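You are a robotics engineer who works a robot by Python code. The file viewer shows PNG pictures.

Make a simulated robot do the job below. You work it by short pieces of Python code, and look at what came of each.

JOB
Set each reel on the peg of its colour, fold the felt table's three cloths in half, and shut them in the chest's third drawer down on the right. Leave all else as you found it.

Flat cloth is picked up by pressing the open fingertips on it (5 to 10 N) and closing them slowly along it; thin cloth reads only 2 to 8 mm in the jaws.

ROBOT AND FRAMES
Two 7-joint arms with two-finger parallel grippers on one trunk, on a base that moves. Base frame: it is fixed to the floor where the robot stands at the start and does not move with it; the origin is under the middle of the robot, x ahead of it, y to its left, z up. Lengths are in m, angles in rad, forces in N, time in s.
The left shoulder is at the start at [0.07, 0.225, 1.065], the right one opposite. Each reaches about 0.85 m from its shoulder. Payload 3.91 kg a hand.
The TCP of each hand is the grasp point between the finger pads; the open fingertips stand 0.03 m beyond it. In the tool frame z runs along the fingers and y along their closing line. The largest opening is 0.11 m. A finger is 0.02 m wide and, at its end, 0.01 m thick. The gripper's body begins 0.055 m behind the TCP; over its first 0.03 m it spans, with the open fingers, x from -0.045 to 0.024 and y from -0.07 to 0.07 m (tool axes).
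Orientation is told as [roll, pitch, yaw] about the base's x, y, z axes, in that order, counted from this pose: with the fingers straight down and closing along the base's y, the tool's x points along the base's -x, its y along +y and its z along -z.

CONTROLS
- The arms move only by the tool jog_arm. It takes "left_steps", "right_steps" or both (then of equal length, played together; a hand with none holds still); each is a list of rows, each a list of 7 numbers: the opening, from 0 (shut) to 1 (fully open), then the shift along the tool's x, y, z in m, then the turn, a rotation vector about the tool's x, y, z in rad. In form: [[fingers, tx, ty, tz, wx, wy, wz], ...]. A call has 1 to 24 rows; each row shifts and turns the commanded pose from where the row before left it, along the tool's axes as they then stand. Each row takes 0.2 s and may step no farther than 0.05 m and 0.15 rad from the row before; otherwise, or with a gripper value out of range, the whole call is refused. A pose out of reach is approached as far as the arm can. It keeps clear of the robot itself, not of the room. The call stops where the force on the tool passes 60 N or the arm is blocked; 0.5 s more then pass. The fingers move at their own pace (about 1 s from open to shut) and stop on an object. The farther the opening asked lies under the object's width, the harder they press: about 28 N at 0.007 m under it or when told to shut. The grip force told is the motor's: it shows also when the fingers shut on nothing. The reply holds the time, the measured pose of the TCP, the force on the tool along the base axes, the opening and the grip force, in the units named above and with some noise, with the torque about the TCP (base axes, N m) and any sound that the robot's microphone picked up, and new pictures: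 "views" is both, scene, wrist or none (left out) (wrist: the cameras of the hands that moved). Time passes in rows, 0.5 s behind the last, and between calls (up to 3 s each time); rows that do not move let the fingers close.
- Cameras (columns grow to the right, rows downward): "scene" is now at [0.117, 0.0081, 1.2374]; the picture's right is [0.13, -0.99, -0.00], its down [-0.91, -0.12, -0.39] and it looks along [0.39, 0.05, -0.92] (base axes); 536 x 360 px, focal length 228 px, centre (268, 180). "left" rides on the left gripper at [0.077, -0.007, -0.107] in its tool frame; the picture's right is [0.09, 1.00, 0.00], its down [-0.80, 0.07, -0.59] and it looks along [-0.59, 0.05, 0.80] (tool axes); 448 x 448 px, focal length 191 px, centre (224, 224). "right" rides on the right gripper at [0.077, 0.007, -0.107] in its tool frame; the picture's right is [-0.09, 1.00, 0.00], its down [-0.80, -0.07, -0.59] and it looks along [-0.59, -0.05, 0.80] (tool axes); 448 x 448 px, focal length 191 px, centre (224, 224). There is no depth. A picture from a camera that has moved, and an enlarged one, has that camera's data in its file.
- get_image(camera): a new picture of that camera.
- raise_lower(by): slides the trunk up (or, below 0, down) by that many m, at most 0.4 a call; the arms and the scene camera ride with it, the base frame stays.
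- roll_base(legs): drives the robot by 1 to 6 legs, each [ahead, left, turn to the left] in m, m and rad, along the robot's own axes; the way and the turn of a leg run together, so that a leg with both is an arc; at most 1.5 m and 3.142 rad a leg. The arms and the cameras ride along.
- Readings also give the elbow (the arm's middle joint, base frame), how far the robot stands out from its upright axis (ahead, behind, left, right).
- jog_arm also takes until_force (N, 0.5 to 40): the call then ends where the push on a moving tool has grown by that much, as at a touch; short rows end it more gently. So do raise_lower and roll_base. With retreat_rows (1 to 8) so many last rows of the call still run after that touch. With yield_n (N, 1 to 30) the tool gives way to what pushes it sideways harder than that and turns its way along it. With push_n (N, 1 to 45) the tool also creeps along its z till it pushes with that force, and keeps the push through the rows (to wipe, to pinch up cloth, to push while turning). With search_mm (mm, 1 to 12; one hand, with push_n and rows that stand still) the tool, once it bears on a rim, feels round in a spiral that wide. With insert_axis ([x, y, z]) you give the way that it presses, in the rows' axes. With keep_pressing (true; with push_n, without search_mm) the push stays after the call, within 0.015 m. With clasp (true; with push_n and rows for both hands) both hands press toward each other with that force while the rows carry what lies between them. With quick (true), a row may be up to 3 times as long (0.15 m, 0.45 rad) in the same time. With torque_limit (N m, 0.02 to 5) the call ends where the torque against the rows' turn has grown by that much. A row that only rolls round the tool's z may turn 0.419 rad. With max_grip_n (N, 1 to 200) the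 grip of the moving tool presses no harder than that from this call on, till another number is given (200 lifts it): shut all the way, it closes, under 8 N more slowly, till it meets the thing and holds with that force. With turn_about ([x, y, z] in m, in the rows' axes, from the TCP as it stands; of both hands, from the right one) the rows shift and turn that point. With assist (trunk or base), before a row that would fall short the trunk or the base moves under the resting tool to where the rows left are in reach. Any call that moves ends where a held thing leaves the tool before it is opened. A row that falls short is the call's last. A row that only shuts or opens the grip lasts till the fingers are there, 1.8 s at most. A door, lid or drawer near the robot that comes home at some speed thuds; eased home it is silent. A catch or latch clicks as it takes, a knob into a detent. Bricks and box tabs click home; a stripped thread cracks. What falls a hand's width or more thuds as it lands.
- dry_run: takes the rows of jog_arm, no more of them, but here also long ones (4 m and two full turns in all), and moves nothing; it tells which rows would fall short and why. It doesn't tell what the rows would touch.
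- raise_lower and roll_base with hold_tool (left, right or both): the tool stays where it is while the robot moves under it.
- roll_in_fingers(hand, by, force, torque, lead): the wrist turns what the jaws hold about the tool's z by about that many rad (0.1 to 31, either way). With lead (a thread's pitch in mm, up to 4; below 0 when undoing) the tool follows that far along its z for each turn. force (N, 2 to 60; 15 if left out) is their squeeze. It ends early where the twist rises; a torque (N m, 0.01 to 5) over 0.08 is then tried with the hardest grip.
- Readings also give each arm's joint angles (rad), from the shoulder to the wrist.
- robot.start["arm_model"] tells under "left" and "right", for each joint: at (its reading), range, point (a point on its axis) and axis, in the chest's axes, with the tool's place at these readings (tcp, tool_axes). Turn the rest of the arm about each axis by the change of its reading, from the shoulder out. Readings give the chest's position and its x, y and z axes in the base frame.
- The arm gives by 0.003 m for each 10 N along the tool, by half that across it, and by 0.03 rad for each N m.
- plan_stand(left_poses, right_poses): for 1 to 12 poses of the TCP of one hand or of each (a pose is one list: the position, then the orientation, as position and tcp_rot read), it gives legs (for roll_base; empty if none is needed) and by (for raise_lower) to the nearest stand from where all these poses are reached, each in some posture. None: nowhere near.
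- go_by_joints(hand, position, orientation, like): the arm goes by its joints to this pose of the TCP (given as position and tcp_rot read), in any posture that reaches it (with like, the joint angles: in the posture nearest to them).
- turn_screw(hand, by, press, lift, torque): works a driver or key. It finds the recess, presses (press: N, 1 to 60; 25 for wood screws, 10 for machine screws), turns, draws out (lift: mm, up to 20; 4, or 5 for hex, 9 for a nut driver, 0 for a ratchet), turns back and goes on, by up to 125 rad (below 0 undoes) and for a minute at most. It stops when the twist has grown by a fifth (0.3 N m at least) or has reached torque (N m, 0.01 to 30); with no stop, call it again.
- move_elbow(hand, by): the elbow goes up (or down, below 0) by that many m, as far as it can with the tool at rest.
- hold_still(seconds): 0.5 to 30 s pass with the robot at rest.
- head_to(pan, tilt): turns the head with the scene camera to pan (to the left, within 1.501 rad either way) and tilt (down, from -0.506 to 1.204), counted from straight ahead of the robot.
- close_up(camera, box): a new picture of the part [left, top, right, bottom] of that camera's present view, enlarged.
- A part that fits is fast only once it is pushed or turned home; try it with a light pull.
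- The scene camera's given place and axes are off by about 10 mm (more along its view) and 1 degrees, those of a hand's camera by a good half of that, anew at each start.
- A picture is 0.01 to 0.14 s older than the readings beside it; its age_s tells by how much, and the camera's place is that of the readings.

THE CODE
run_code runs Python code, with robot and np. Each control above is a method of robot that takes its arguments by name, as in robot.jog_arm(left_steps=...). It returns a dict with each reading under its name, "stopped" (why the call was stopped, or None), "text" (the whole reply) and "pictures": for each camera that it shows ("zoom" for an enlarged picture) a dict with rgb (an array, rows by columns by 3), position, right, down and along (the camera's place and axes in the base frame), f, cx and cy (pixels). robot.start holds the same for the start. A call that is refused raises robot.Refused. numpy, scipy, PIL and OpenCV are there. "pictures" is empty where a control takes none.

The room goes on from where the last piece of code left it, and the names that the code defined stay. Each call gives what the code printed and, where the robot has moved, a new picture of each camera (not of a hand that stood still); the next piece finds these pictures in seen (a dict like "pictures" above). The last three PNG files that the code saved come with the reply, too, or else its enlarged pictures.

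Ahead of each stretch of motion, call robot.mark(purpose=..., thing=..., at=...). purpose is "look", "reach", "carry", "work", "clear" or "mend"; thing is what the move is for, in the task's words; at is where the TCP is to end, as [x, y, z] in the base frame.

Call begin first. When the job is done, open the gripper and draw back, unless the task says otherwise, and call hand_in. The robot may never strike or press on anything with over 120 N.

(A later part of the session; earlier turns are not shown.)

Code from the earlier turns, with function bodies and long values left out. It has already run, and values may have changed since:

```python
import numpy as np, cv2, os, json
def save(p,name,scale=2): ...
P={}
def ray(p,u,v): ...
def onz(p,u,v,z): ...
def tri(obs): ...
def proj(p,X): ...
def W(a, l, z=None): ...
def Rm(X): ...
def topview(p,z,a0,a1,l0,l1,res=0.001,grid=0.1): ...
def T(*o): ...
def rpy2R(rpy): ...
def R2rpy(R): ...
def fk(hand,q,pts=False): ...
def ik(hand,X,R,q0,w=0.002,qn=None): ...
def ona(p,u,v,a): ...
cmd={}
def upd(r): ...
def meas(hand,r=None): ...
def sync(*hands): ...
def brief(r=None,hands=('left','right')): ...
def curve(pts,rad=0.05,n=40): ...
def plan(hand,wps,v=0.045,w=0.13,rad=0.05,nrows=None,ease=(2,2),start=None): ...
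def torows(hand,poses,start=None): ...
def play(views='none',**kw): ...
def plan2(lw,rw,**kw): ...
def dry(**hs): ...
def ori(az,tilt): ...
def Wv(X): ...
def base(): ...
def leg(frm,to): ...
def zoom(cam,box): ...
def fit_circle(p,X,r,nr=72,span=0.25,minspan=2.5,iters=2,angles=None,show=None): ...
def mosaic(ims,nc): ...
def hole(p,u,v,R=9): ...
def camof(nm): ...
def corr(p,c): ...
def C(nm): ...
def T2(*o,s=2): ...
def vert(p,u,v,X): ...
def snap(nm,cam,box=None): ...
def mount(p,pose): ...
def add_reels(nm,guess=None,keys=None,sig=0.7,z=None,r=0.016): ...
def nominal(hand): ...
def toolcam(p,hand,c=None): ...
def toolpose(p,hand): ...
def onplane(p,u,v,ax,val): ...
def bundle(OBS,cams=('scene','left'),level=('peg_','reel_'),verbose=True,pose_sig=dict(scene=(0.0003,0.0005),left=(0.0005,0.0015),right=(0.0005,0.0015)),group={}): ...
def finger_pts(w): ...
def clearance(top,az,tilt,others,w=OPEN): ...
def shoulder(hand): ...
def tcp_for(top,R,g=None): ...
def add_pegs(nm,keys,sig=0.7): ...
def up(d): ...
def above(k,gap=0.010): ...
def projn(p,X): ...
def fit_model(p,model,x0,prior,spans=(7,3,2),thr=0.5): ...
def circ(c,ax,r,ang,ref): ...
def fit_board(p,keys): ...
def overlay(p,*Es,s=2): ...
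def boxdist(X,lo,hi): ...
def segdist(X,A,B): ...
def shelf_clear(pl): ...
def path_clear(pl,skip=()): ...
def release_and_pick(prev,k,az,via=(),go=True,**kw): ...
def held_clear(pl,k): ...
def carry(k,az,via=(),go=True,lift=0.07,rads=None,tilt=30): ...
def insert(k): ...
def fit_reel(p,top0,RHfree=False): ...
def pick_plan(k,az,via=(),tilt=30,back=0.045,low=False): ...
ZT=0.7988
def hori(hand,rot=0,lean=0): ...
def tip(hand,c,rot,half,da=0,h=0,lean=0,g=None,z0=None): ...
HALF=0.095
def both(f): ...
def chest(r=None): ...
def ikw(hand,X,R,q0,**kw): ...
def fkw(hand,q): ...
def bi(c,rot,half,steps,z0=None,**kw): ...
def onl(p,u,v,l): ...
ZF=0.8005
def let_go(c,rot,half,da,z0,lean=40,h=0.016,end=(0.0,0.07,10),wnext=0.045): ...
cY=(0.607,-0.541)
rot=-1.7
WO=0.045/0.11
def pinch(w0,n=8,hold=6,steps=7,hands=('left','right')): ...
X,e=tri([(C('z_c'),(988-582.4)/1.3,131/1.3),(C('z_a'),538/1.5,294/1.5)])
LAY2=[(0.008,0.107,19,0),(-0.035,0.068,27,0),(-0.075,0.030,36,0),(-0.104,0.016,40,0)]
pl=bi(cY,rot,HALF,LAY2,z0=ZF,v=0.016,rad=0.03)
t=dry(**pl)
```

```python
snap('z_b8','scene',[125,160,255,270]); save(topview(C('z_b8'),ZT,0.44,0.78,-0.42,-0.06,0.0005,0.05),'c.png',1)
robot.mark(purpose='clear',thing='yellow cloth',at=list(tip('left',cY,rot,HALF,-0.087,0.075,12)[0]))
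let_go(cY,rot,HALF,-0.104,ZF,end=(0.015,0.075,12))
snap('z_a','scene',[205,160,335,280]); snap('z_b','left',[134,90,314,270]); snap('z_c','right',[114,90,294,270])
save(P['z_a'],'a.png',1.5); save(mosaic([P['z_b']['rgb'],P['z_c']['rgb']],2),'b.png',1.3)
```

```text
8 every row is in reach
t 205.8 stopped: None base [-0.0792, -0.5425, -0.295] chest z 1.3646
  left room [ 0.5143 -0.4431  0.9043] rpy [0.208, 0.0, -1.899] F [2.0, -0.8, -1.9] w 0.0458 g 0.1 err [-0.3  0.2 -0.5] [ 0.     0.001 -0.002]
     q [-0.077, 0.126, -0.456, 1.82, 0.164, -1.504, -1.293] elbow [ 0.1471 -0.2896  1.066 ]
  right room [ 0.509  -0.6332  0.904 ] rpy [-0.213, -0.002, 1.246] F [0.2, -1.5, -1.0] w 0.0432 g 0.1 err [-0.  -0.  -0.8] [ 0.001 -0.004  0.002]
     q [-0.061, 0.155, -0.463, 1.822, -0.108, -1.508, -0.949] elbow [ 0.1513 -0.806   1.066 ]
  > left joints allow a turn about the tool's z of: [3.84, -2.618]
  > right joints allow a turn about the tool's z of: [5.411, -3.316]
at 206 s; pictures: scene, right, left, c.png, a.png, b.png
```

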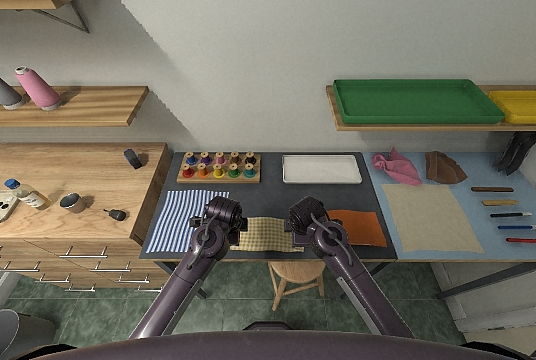

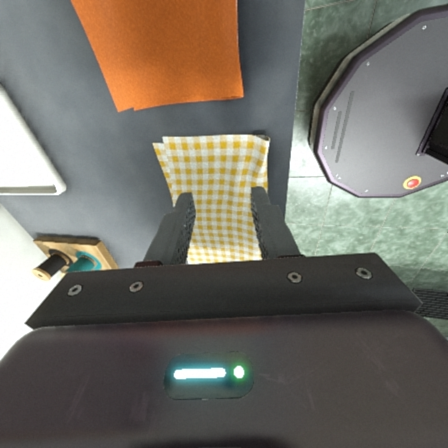

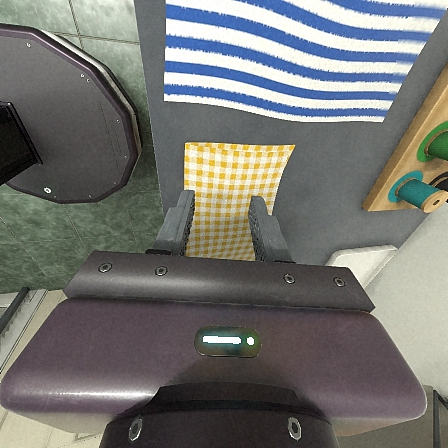

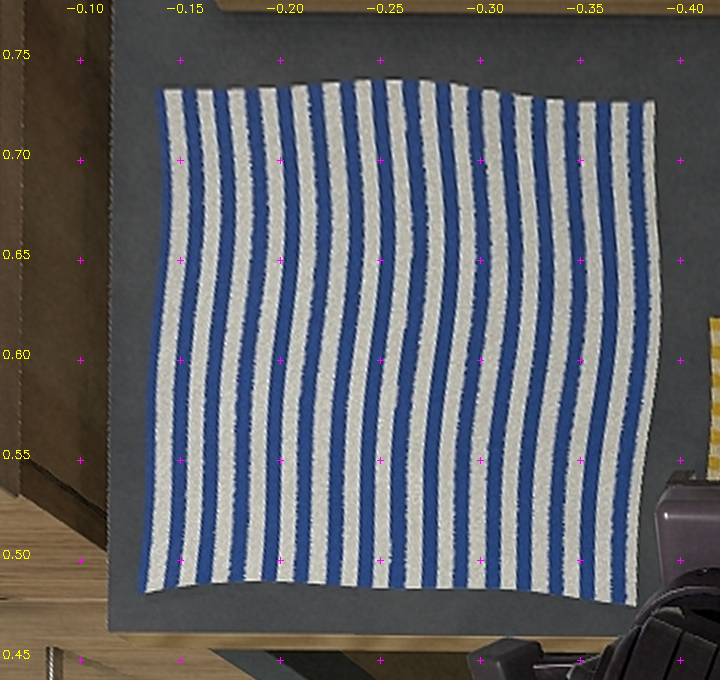

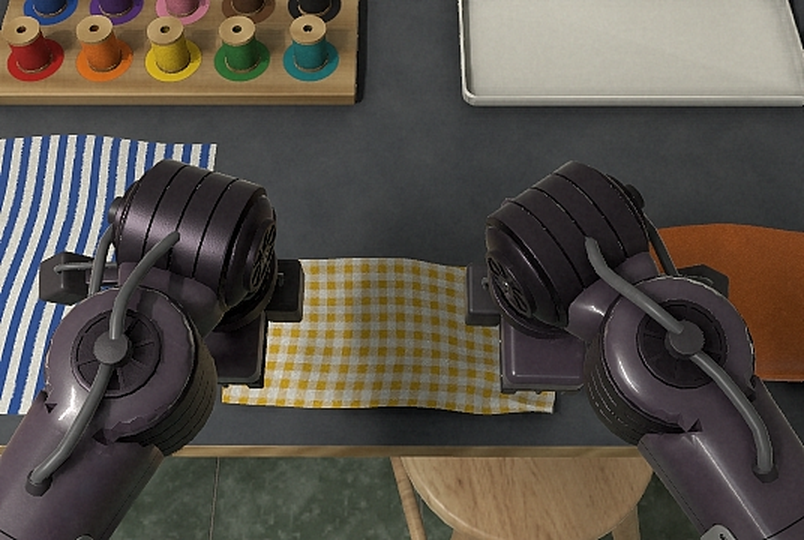

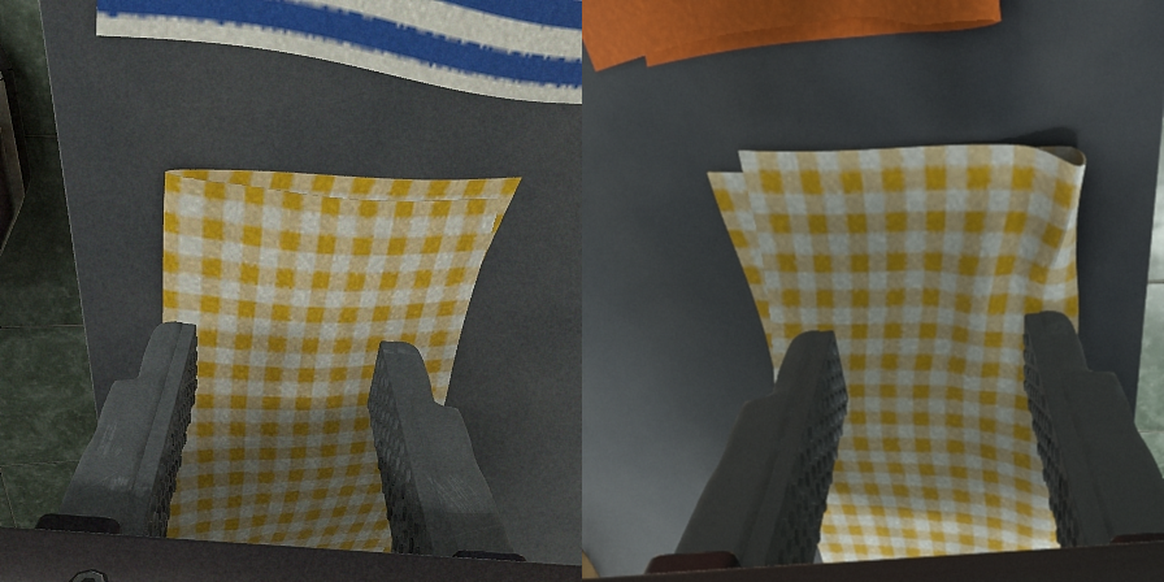

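```python
cB=(0.608,-0.259); rot=-1.8
robot.mark(purpose='reach',thing='striped cloth',at=list(tip('left',cB,rot,HALF,0,0.003,z0=ZF)[0]))
lg=leg(base(),(0.08,-0.258,0)); r=upd(robot.roll_base(legs=[lg])); sync(); print(base(),r['stopped'])
pl=bi(cB,rot,HALF,[(-0.005,0.045,0,WO),(0,0.003,0,WO)],z0=ZF,rad=0.04,v=0.035,ease=(2,3)); t=dry(**pl); print(len(pl['left']),t)
if 'every row' in t and not r['stopped']:
    r=play(**pl); brief()
    if not r['stopped']:
        robot.mark(purpose='work',thing='striped cloth',at=list(tip('left',cB,rot,HALF,0,0,z0=ZF)[0]))
        r=pinch(WO,n=7,hold=5,steps=6)
    snap('z_b','left',[24,90,424,300]); snap('z_c','right',[24,90,424,300])
    save(mosaic([P['z_b']['rgb'][:300],P['z_c']['rgb'][:300]],1),'b.png',2)
```

```text
[ 0.0799 -0.2583 -0.0741] None
7 every row is in reach
t 210.5 stopped: None base [0.0011, -0.27, -0.298] chest z 1.3646
  left room [ 0.6112 -0.1631  0.8331] rpy [0.002, -0.007, -1.899] F [1.6, -1.1, -1.7] w 0.0458 g 0.1 err [ 0.5  0.8 -0.4] [-0.007  0.    -0.   ]
     q [0.321, -0.096, -0.246, 1.117, 0.054, -1.443, -1.386] elbow [ 0.2633 -0.0711  1.088 ]
  right room [ 0.6053 -0.3517  0.8333] rpy [0.002, 0.003, 1.244] F [1.3, -1.9, -0.2] w 0.0432 g 0.1 err [ 0.9  2.1 -0.2] [-0.002  0.003  0.001]
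     q [0.332, -0.072, -0.279, 1.114, -0.171, -1.449, -1.089] elbow [ 0.2643 -0.4609  1.088 ]
  > left joints allow a turn about the tool's z of: [4.189, -0.524]
  > right joints allow a turn about the tool's z of: [0.873, -4.189]
t 219.7 stopped: None base [0.0011, -0.27, -0.298] chest z 1.3646
  left room [ 0.6115 -0.1635  0.8312] rpy [0.004, -0.007, -1.899] F [-1.8, -0.4, 7.3] w 0.0074 g 3.2 err [ 0.7  0.3 -2.3] [-0.008 -0.002 -0.   ]
     q [0.333, -0.099, -0.243, 1.093, 0.049, -1.431, -1.384] elbow [ 0.2668 -0.0722  1.089 ]
  right room [ 0.6058 -0.3517  0.8311] rpy [0.0, -0.003, 1.246] F [0.7, -0.5, 6.6] w 0.0022 g 20.1 err [ 1.4  1.9 -2.4] [ 0.003 -0.001  0.003]
     q [0.34, -0.075, -0.271, 1.091, -0.176, -1.433, -1.093] elbow [ 0.2672 -0.46    1.09  ]
  > left joints allow a turn about the tool's z of: [4.189, -0.524]
  > right joints allow a turn about the tool's z of: [0.873, -4.189]
at 220 s; pictures: scene, right, left, b.png
```

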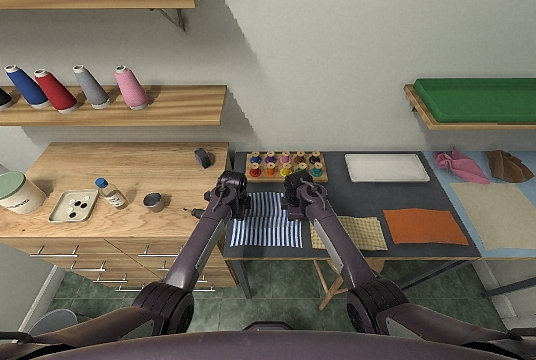

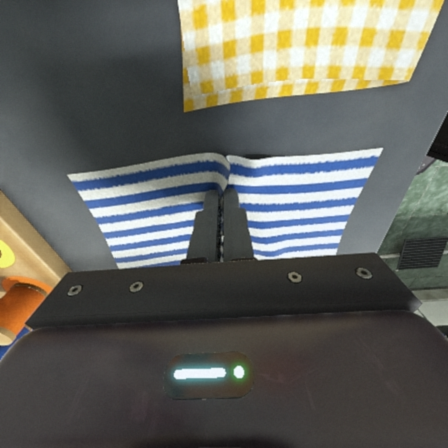

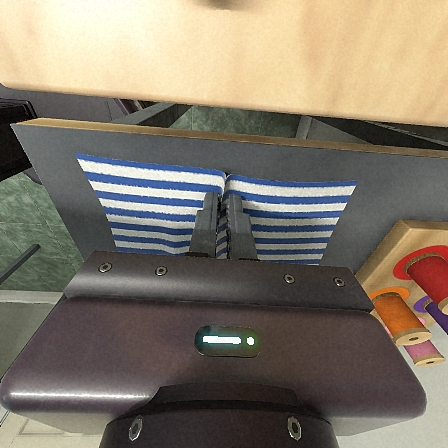

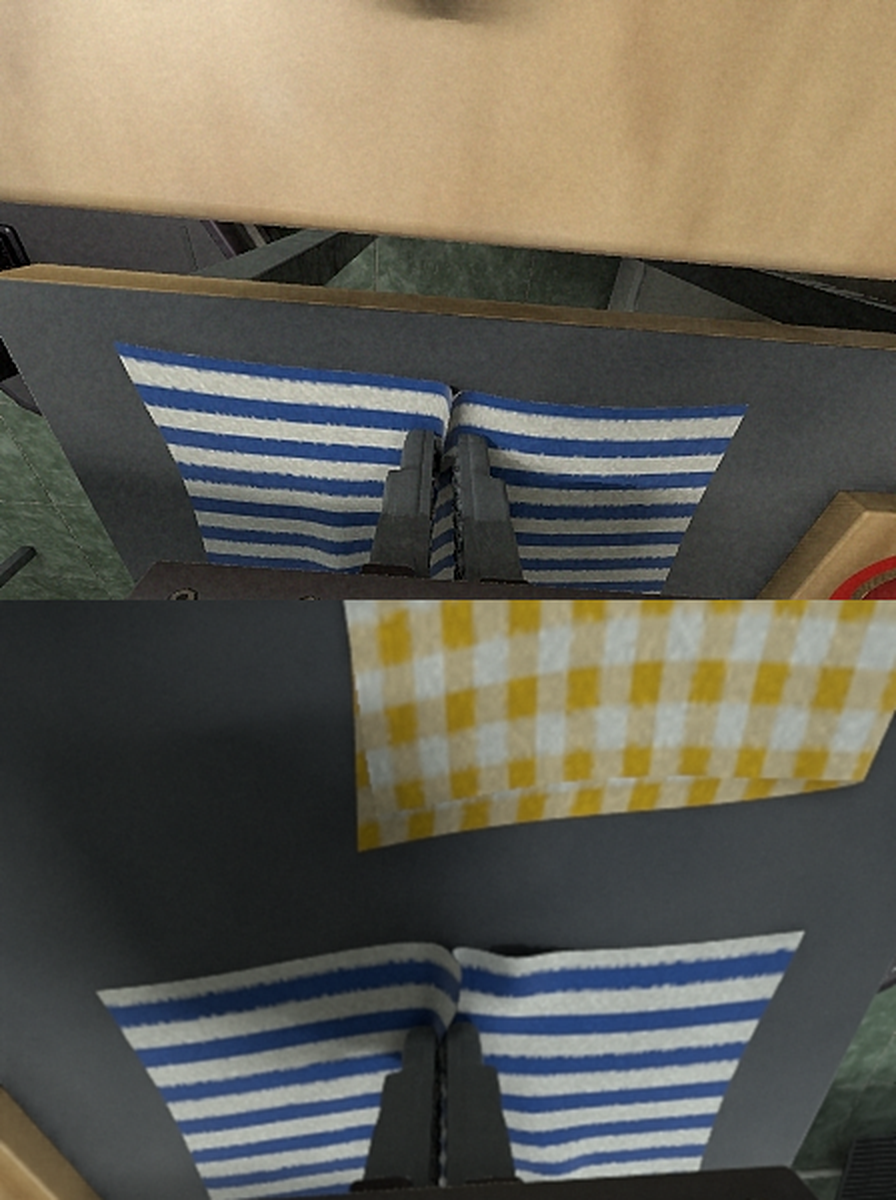

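```python
r=play(**{h:[(cmd[h][0]+up(0.003),cmd[h][1],0),(cmd[h][0]+up(0.003),cmd[h][1],0),(cmd[h][0]+up(0.003),cmd[h][1],0)] for h in ('left','right')}); brief(); sync()
snap('z_b','left',[169,140,279,250]); save(P['z_b'],'b.png',1.5)
```

```text
t 220.6 stopped: None base [0.0011, -0.2701, -0.298] chest z 1.3645
  left room [ 0.6112 -0.1631  0.8314] rpy [0.004, -0.007, -1.899] F [2.1, -1.9, -0.7] w 0.0022 g 23.1 err [-0.2  0.5 -2.8] [0. 0. 0.]
     q [0.323, -0.096, -0.244, 1.108, 0.049, -1.436, -1.384] elbow [ 0.2643 -0.0708  1.088 ]
  right room [ 0.6058 -0.3517  0.8311] rpy [0.002, -0.003, 1.246] F [1.5, -0.3, 3.6] w 0.0022 g 20.0 err [ 0.  0. -3.] [0.001 0.002 0.   ]
     q [0.333, -0.073, -0.271, 1.103, -0.178, -1.438, -1.091] elbow [ 0.265  -0.4596  1.089 ]
  > left joints allow a turn about the tool's z of: [4.189, -0.524]
  > right joints allow a turn about the tool's z of: [0.873, -4.189]
at 221 s; pictures: scene, left, b.png
```

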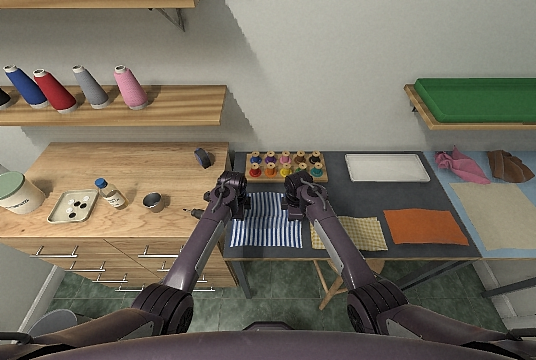

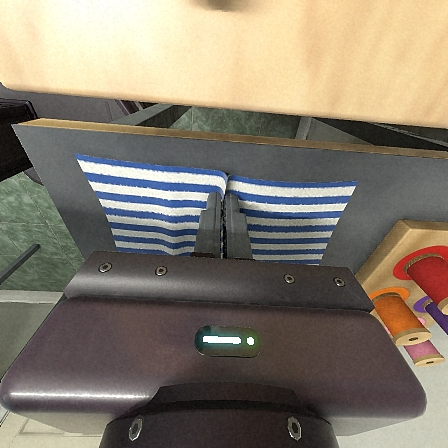

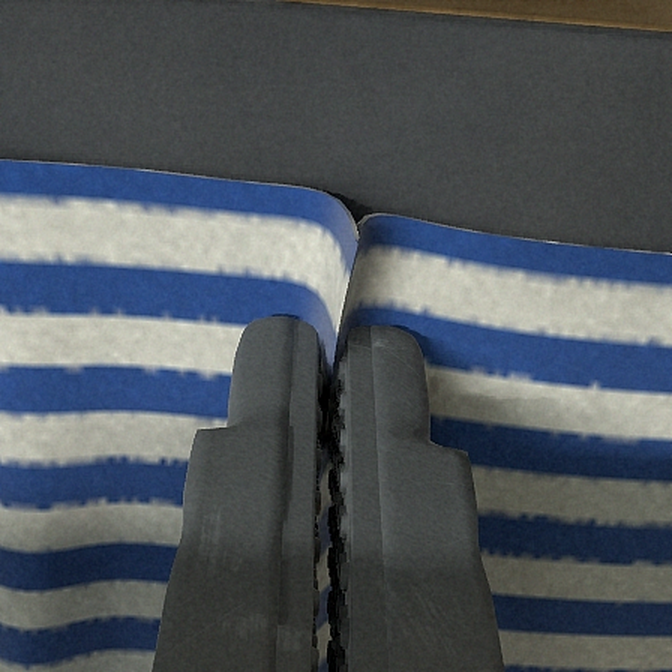

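```python
pl=bi(cB,rot,HALF,[(0.0,0.06,3,0),(0.052,0.130,15,0)],z0=ZF,v=0.025,rad=0.03)
t=dry(**pl); print(len(pl['left']),t)
if 'every row' in t:
    robot.mark(purpose='work',thing='striped cloth',at=list(pl['left'][-1][0]))
    r=play(**pl); brief()
    snap('z_a','scene',[205,140,335,270]); snap('z_b','left',[134,90,314,270]); snap('z_c','right',[134,90,314,270])
    save(P['z_a'],'a.png',1.5); save(mosaic([P['z_b']['rgb'],P['z_c']['rgb']],2),'b.png',1.3)
```

```text
8 every row is in reach
t 223.2 stopped: None base [0.0011, -0.27, -0.298] chest z 1.3646
  left room [ 0.6558 -0.1663  0.9579] rpy [0.256, 0.005, -1.899] F [0.3, -0.8, -1.8] w 0.0022 g 22.9 err [ 0.3 -1.  -1.6] [ 0.007  0.004 -0.   ]
     q [0.33, -0.028, -0.328, 1.463, 0.054, -1.538, -1.321] elbow [ 0.2657 -0.0516  1.087 ]
  right room [ 0.6485 -0.3554  0.9576] rpy [-0.265, 0.004, 1.239] F [1.6, 0.2, 0.3] w 0.0022 g 20.7 err [-0.8  0.1 -1.9] [-0.005 -0.002 -0.004]
     q [0.325, -0.002, -0.332, 1.482, -0.185, -1.538, -1.026] elbow [ 0.2629 -0.4801  1.087 ]
  > left joints allow a turn about the tool's z of: [4.363, -1.92]
  > right joints allow a turn about the tool's z of: [2.618, -4.363]
at 223 s; pictures: scene, right, left, a.png, b.png
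```

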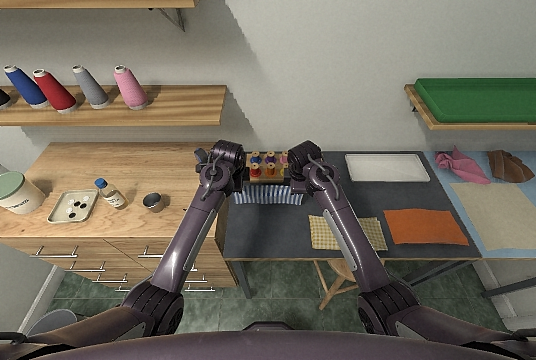

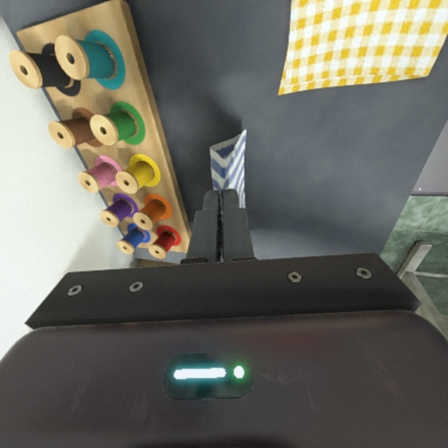

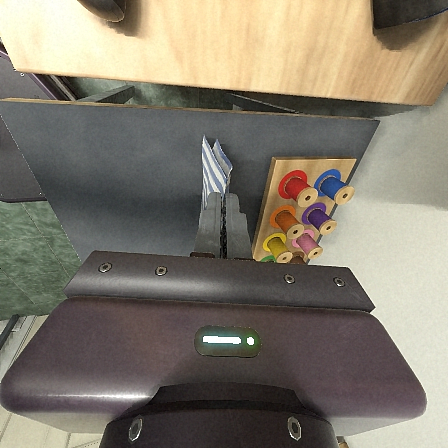

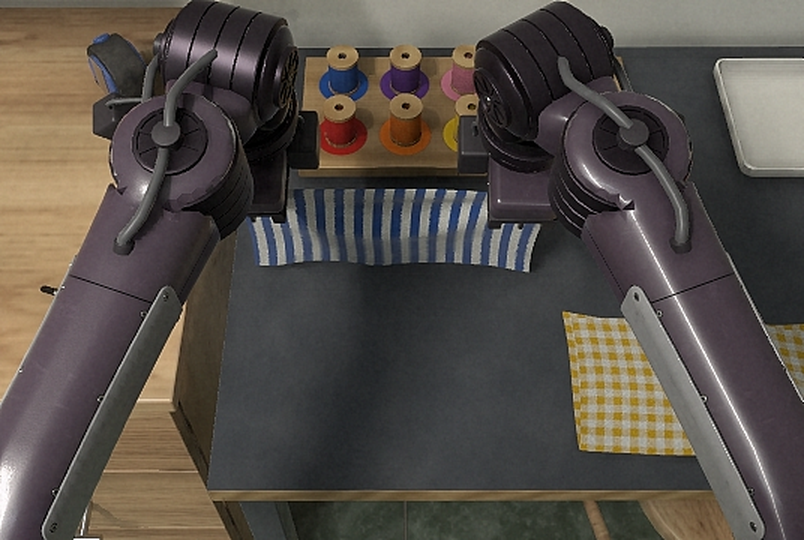

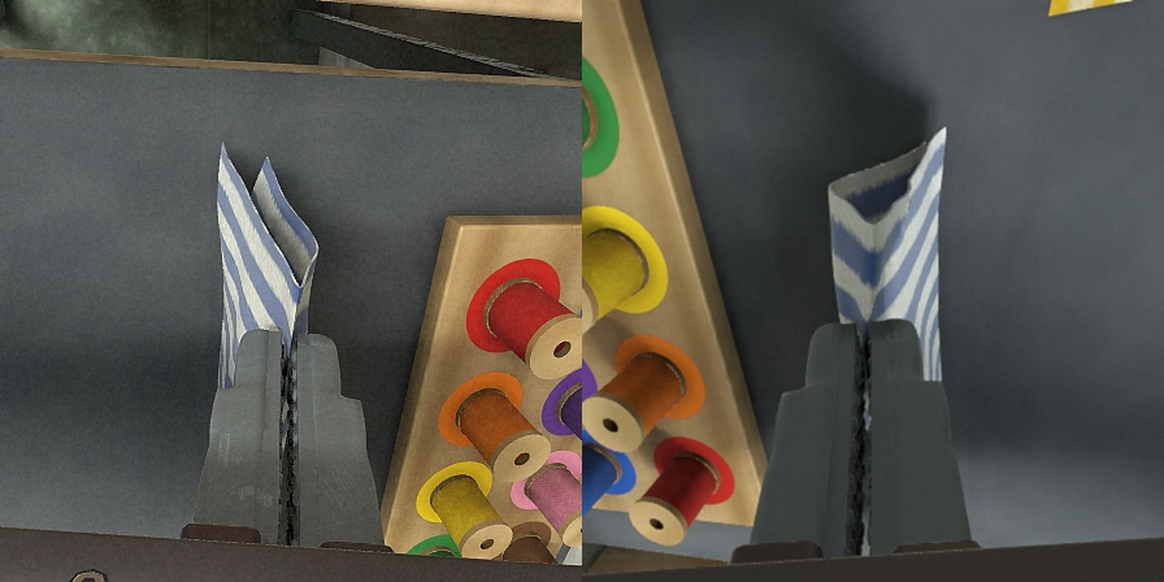

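```python
sync()
LAY3=[(0.024,0.104,20,0),(-0.022,0.066,27,0),(-0.063,0.030,36,0),(-0.092,0.016,40,0)]
pl=bi(cB,rot,HALF,LAY3,z0=ZF,v=0.016,rad=0.03)
t=dry(**pl); print(len(pl['left']),t)
if 'every row' in t:
    robot.mark(purpose='work',thing='striped cloth',at=list(pl['left'][-1][0]))
    r=play(**pl); brief()
    snap('z_a','scene',[205,160,335,280]); snap('z_b','left',[134,90,314,270]); snap('z_c','right',[134,90,314,270])
    save(P['z_a'],'a.png',1.5); save(mosaic([P['z_b']['rgb'],P['z_c']['rgb']],2),'b.png',1.3)
    snap('z_ch9','scene',[90,225,250,332]); save(P['z_ch9'],'c.png',2)
```

```text
15 every row is in reach
t 227.0 stopped: None base [0.0011, -0.27, -0.298] chest z 1.365
  left room [ 0.4994 -0.1608  0.8396] rpy [0.695, -0.002, -1.901] F [-3.0, -1.4, -2.3] w 0.0022 g 22.6 err [-0.4 -0.1  0.1] [-0.001  0.004 -0.002]
     q [-0.192, 0.361, -0.759, 1.724, 0.517, -0.759, -1.22] elbow [0.1115 0.056  1.082 ]
  right room [ 0.4931 -0.3514  0.8396] rpy [-0.7, -0.004, 1.248] F [0.5, 1.1, 0.0] w 0.0022 g 20.4 err [-0.9 -0.7  0.1] [ 0.003 -0.003  0.005]
     q [0.11, 0.529, -1.194, 1.698, 0.646, -0.911, -0.86] elbow [ 0.185  -0.6221  1.099 ]
  > left joints allow a turn about the tool's z of: [4.189, -1.571]
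  > right joints allow a turn about the tool's z of: [2.618, -4.538]
at 227 s; pictures: scene, right, left, a.png, b.png, c.png
```

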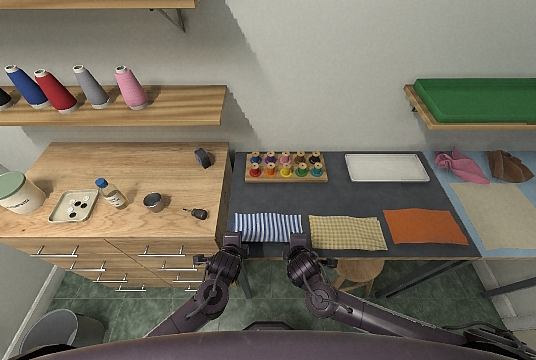

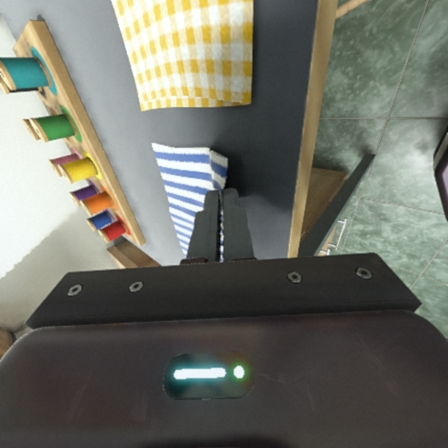

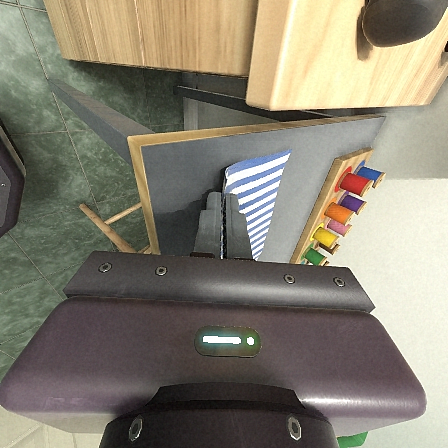

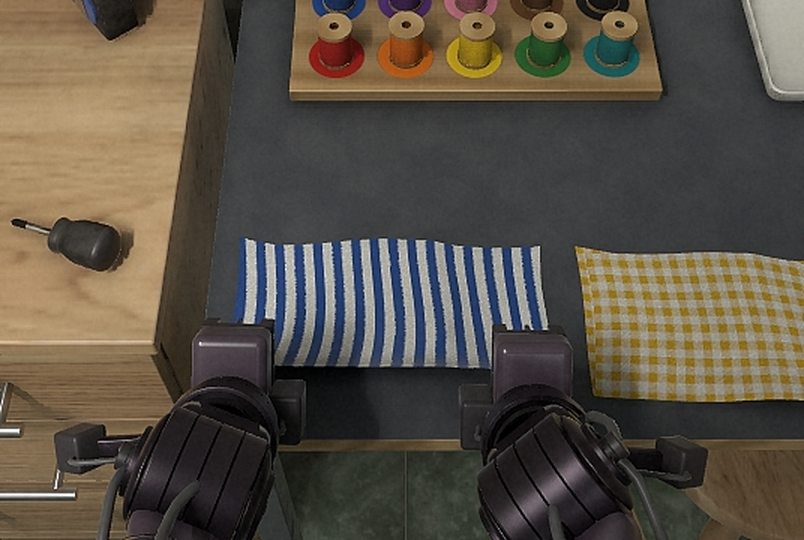

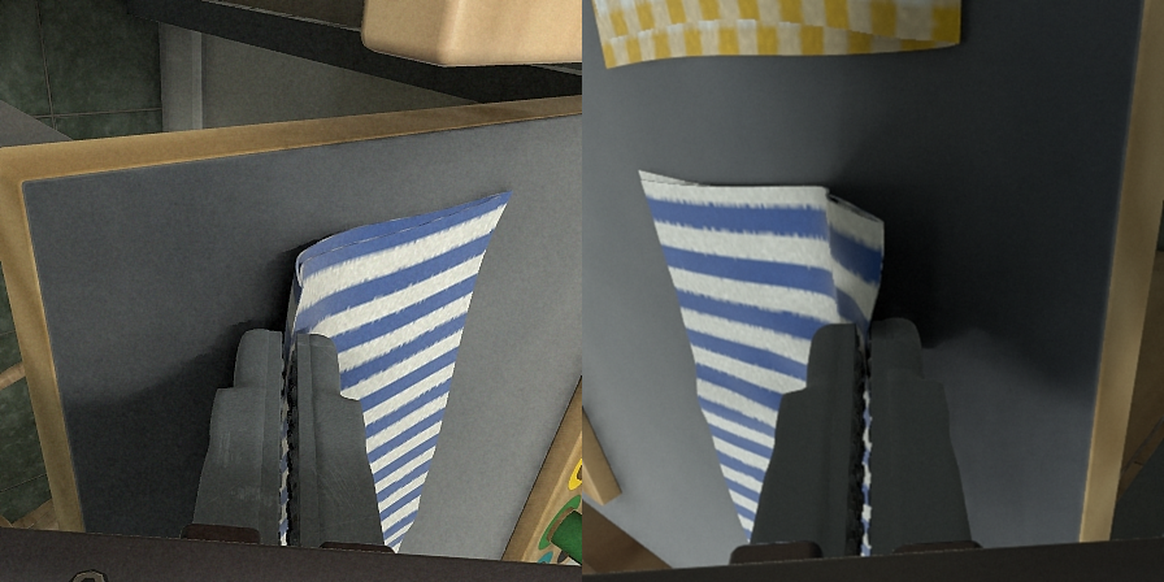

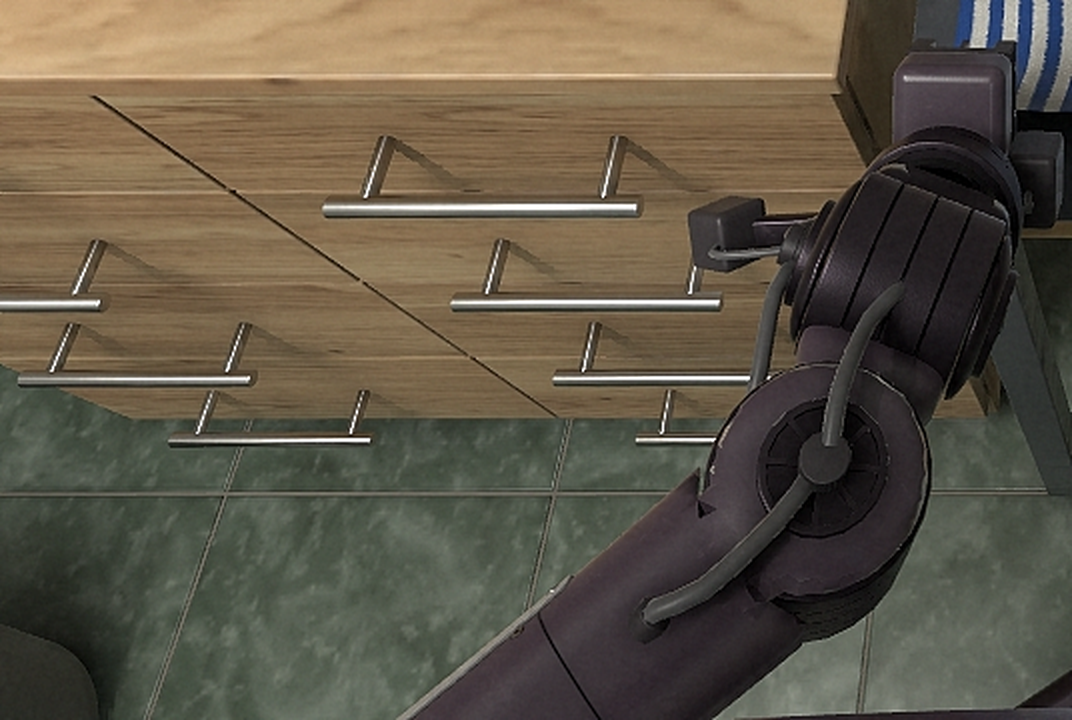

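```python
robot.mark(purpose='clear',thing='striped cloth',at=list(tip('left',cB,rot,HALF,-0.12,0.075,15)[0]))
let_go(cB,rot,HALF,-0.092,ZF,end=(-0.025,0.07,20),wnext=0.045)
snap('z_b','left',[134,90,314,270]); snap('z_c','right',[114,90,294,270])
save(mosaic([P['z_b']['rgb'],P['z_c']['rgb']],2),'b.png',1.3)
save(P['z_chest_l'],'a.png',2)
```

```text
7 every row is in reach
t 229.6 stopped: None base [0.0011, -0.27, -0.298] chest z 1.365
  left room [ 0.4831 -0.1594  0.8981] rpy [0.353, -0.004, -1.901] F [0.4, 0.0, 0.0] w 0.0451 g 0.0 err [-0.5  0.8 -0.6] [-0.005 -0.002 -0.002]
     q [-0.194, 0.265, -0.579, 1.934, 0.347, -1.314, -1.311] elbow [0.1115 0.032  1.075 ]
  right room [ 0.4767 -0.3506  0.8988] rpy [-0.346, 0.0, 1.248] F [0.0, -1.6, -2.0] w 0.0451 g 0.0 err [-1.2 -0.3  0.1] [0.001 0.003 0.005]
     q [-0.099, 0.365, -0.695, 1.929, 0.176, -1.361, -0.953] elbow [ 0.136  -0.5817  1.08  ]
  > left joints allow a turn about the tool's z of: [4.538, -1.571]
  > right joints allow a turn about the tool's z of: [2.443, -4.712]
at 230 s; pictures: scene, right, left, b.png, a.png
```

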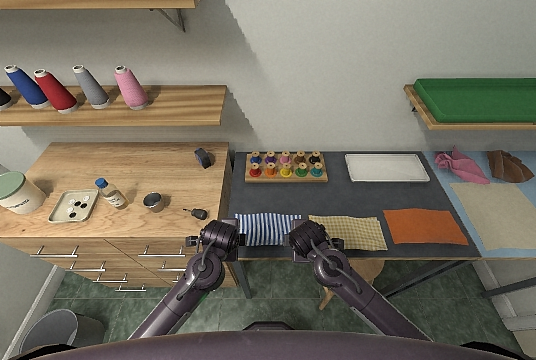

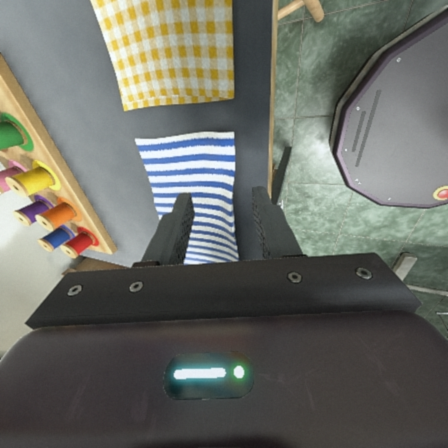

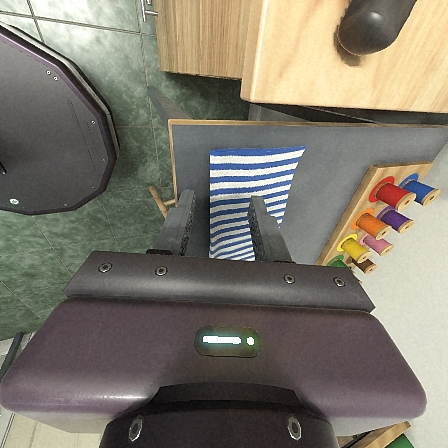

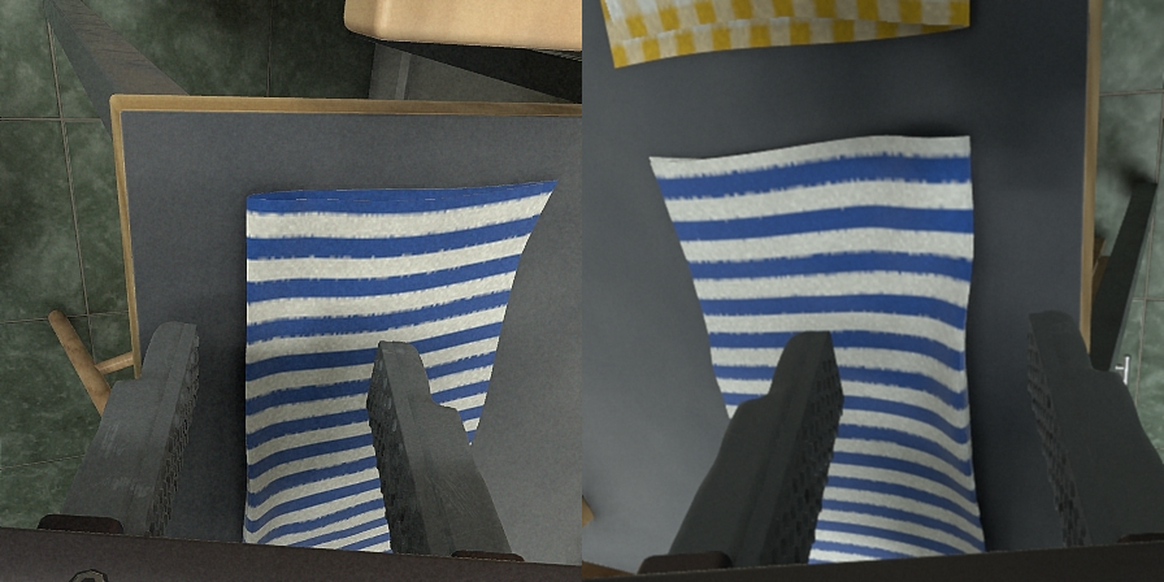

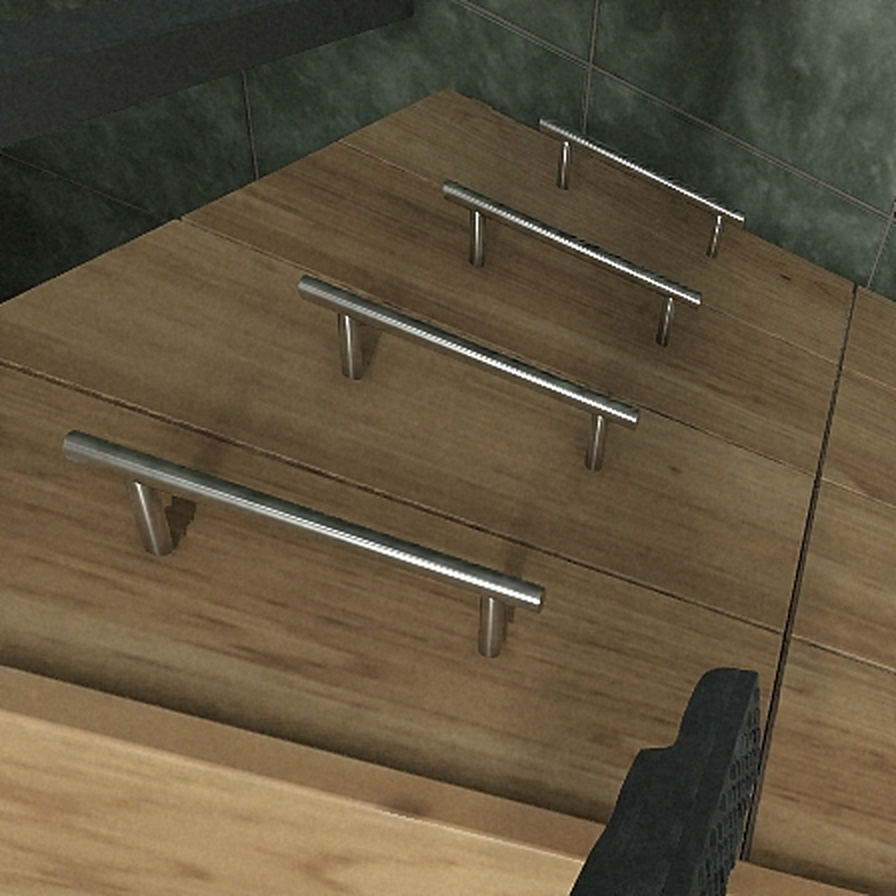

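```python
print('h1 L',T2(('z_chest_l',543,598),('z_ch9',324,207),('s0',544,220)),'R',T2(('z_chest_l',68,445),('z_ch9',640,207),('s0',662,262)))
print('h2 L',T2(('z_chest_l',638,416),('z_ch9',452,302),('s0',542,289)),'R',T2(('z_chest_l',301,285),('z_ch9',721,302),('s0',636,325)))
print('h3 L',T2(('z_chest_l',701,299),('z_ch9',554,378)),'R',T2(('z_chest_l',445,188),('s0',616,365),('s1',427,669)))
print('h4 L',T2(('z_chest_l',744,218),('z_ch9',637,439)))
print('post3 foot L',T2(('z_chest_l',663,342),('z_ch9',595,326)),'post2 foot',T2(('z_chest_l',593,466),('z_ch9',502,243)))
print('seams',T2(('z_chest_l',786,634),('z_ch9',232,190)),T2(('z_chest_l',819,478),('z_ch9',361,281)),T2(('z_chest_l',840,361),('z_ch9',470,357)),T2(('z_chest_l',855,284),('z_ch9',557,415)))
print('right side of fronts',ona(C('z_chest_l'),181/2,219/2,0.545),ona(C('z_chest_l'),338/2,141/2,0.545))
print('top edge',Rm(onz(C('z_ch9'),836/2,76/2,0.845)),Rm(onz(C('z_ch9'),5/2,76/2,0.845)))
print('bin',Rm(onz(C('s0'),340/2,400/2,0)))
```

```text
h1 L (array([0.4926, 0.2029, 0.7414]), array([0.0013, 0.0014, 0.0004])) R (array([0.4917, 0.0341, 0.742 ]), array([0.0005, 0.0004, 0.0006]))
h2 L (array([0.4919, 0.2029, 0.5666]), array([0.0018, 0.002 , 0.0012])) R (array([0.4914, 0.0337, 0.5669]), array([0.0005, 0.0008, 0.0004]))
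h3 L (array([0.4923, 0.2024, 0.3771]), array([0.0017, 0.0017])) R (array([0.4904, 0.0363, 0.3846]), array([0.0019, 0.0035, 0.0026]))
h4 L (array([0.4927, 0.2019, 0.174 ]), array([0.0016, 0.0016]))
post3 foot L (array([0.5301, 0.1819, 0.3756]), array([0.0002, 0.0002])) post2 foot (array([0.5305, 0.1818, 0.566 ]), array([0.0001, 0.0001]))
seams (array([0.5343, 0.3112, 0.6549]), array([0.0007, 0.0007])) (array([0.5338, 0.3128, 0.4748]), array([0.0012, 0.0012])) (array([0.5313, 0.3112, 0.279 ]), array([0.0027, 0.0027])) (array([0.5331, 0.311 , 0.0759]), array([0.002, 0.002]))
right side of fronts [ 0.545  -0.0913  0.4432] [ 0.545  -0.0926  0.2359]
top edge [ 0.5204 -0.0868  0.845 ] [0.5247 0.3243 0.845 ]
bin [0.2448 0.7196 0.    ]
at 230 s; pictures: none, as the robot has not moved
```

```python
HB=np.array([0.492,0.118,0.3765])
def hpose(out=0.,back=0.,lean=50,g=None):
    R=hori('left',-0.4,lean); p=W(HB[0]-out,HB[1]+out*np.radians(0.4),HB[2]); return (p-R[:,2]*(0.015+back),R,g)
robot.mark(purpose='reach',thing="chest's third drawer on the right",at=list(hpose()[0]))
lg=leg(base(),(-0.05,-0.11,0)); r=upd(robot.roll_base(legs=[lg])); sync(); print(base(),r['stopped']); brief(); print(r['stands out'])
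if not r['stopped']:
    r=upd(robot.raise_lower(by=-0.40)); sync(); brief()
    snap('s9','scene'); save(P['s9'],'a.png',2)
```

```text
[-0.0498 -0.1175  0.2123] None
t 231.8 stopped: None base [-0.082, -0.0978, -0.293] chest z 1.365
  left room [ 0.353  -0.01    0.8984] rpy [0.351, -0.002, -1.897] F [-0.7, 0.2, -0.7] w 0.0451 g 0.1 err [0. 0. 0.] [0. 0. 0.]
     q [-0.19, 0.267, -0.581, 1.934, 0.349, -1.319, -1.309] elbow [-0.0183  0.1795  1.075 ]
  right room [ 0.3481 -0.2013  0.8988] rpy [-0.349, 0.0, 1.25] F [-0.1, -2.2, 1.1] w 0.0451 g 0.0 err [0. 0. 0.] [0. 0. 0.]
     q [-0.098, 0.365, -0.695, 1.927, 0.178, -1.36, -0.953] elbow [ 0.0081 -0.4335  1.08  ]
[0.44, 0.26, 0.36, 0.39]
t 236.9 stopped: None base [-0.082, -0.0978, -0.293] chest z 0.9647
  left room [ 0.3528 -0.0107  0.499 ] rpy [0.351, -0.002, -1.897] F [-0.1, 0.7, -1.9] w 0.0451 g 0.0 err [0. 0. 0.] [0. 0. 0.]
     q [-0.188, 0.269, -0.583, 1.936, 0.347, -1.321, -1.306] elbow [-0.0173  0.1798  0.675 ]
  right room [ 0.3478 -0.2019  0.4992] rpy [-0.349, 0.0, 1.25] F [0.3, -1.8, -0.9] w 0.0451 g 0.1 err [0. 0. 0.] [0. 0. 0.]
     q [-0.098, 0.365, -0.693, 1.929, 0.168, -1.361, -0.944] elbow [ 0.0081 -0.4336  0.68  ]
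at 237 s; pictures: scene, right, left, a.png
```

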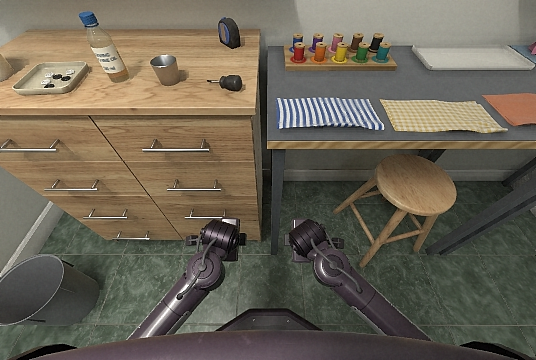

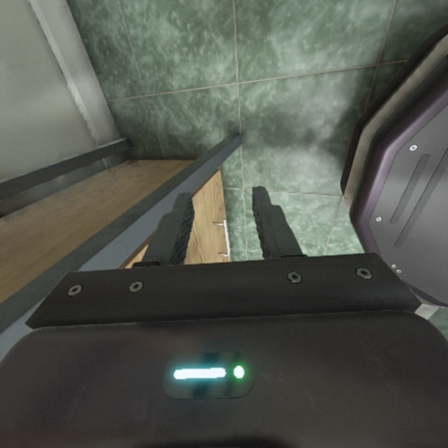

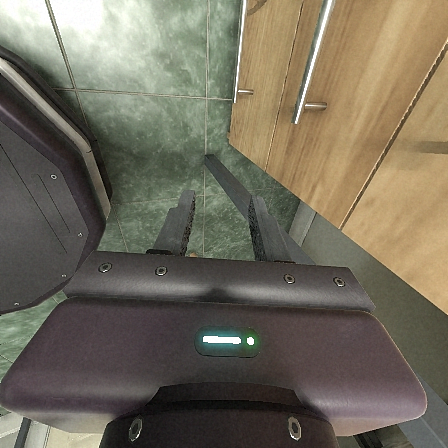

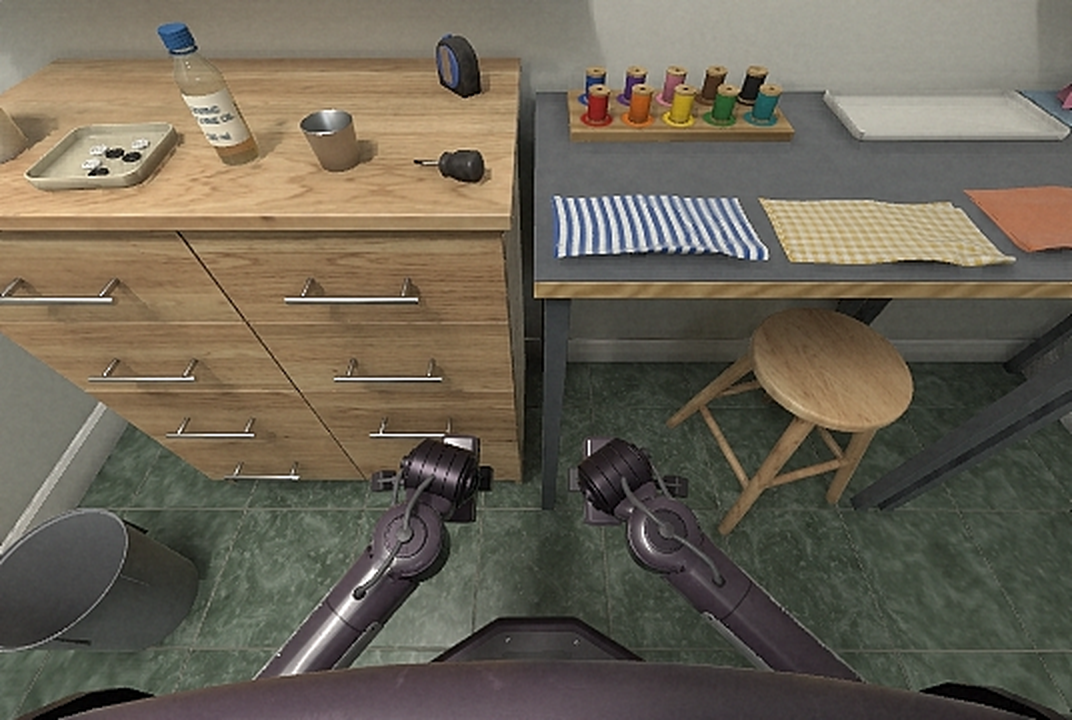

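```python
snap('z_cl10','scene',[268,70,400,158]); snap('z_cl11','scene',[370,70,536,180]); snap('z_h10','left',[240,0,400,160])
print('h3 R in left cam',proj(C('z_h10'),W(0.492,0.034,0.3765)))
save(P['z_h10'],'b.png',1); save(P['z_cl10'],'c.png',2)
wl=[hpose(back=0.06,g=0.036/0.11),hpose(g=0.036/0.11)]
pl=plan('left',wl,v=0.035,rad=0.03,ease=(2,4))
full=pl+plan('left',[hpose(out=0.32)],start=wl[-1])
t=dry(left=full); print(len(pl),t)
```

```text
h3 R in left cam [152.2397 343.5836]
10 every row is in reach
at 237 s; pictures: scene, b.png, c.png
```

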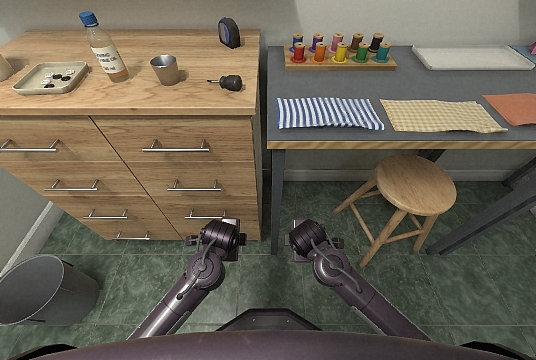

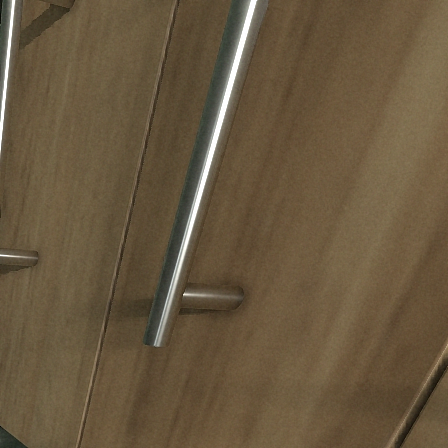

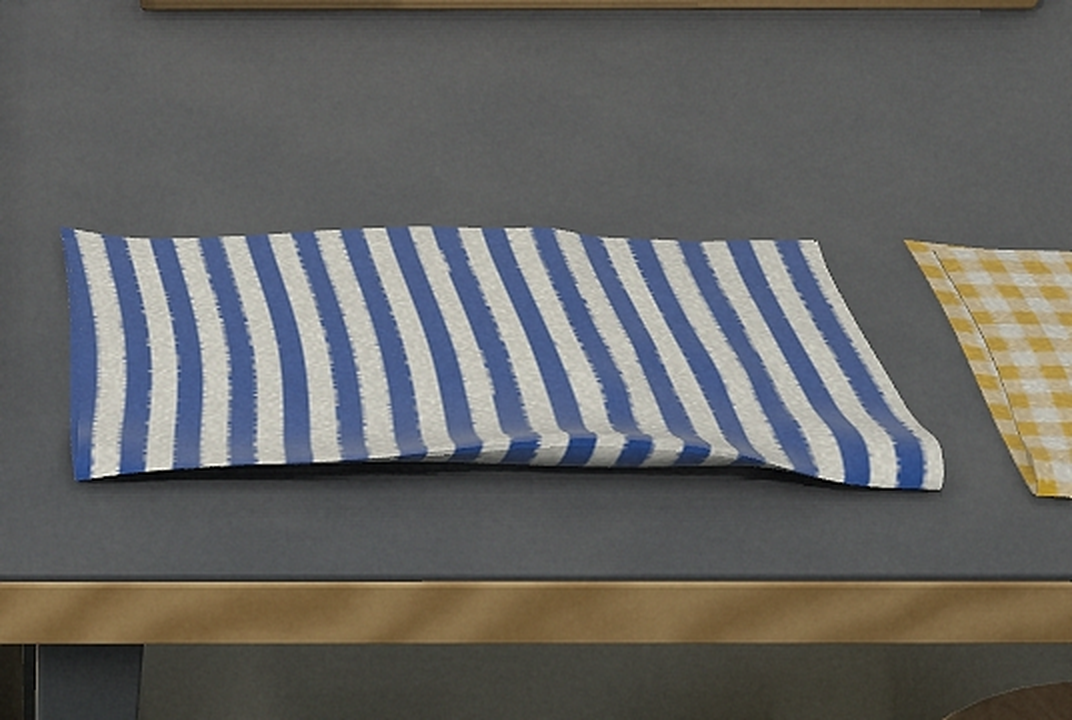

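```python
robot.mark(purpose='reach',thing="chest's third drawer on the right",at=list(hpose()[0]))
r=play(left=pl); brief(hands=('left',))
snap('z_b','left',[134,90,314,270])
if not r['stopped'] and np.linalg.norm(r['left_force'])<6:
    r=play(left=[(cmd['left'][0],cmd['left'][1],0.0)]); brief(hands=('left',))
snap('z_c','left',[134,90,314,270]); save(mosaic([P['z_b']['rgb'],P['z_c']['rgb']],2),'b.png',1.3)
```

```text
t 239.2 stopped: None base [-0.082, -0.0978, -0.293] chest z 0.9649
  left room [0.4805 0.1183 0.3857] rpy [0.874, -0.003, -1.88] F [0.7, 0.6, -2.3] w 0.0353 g 0.1 err [ 0.1  0.2 -0.4] [-0.003 -0.    -0.006]
     q [-0.073, 0.257, -0.304, 1.286, 0.099, -0.309, -1.225] elbow [0.0188 0.1814 0.673 ]
  > left joints allow a turn about the tool's z of: [3.491, -1.396]
t 240.0 stopped: None base [-0.082, -0.0978, -0.295] chest z 0.965
  left room [0.4819 0.1181 0.3878] rpy [0.88, -0.002, -1.873] F [2.5, -0.1, 0.4] w 0.0118 g 27.6 err [ 1.4 -0.4  1.7] [-0.004 -0.006  0.001]
     q [-0.073, 0.253, -0.304, 1.288, 0.108, -0.312, -1.227] elbow [0.0191 0.1805 0.673 ]
  > left joints allow a turn about the tool's z of: [3.491, -1.396]
at 240 s; pictures: scene, left, b.png
```

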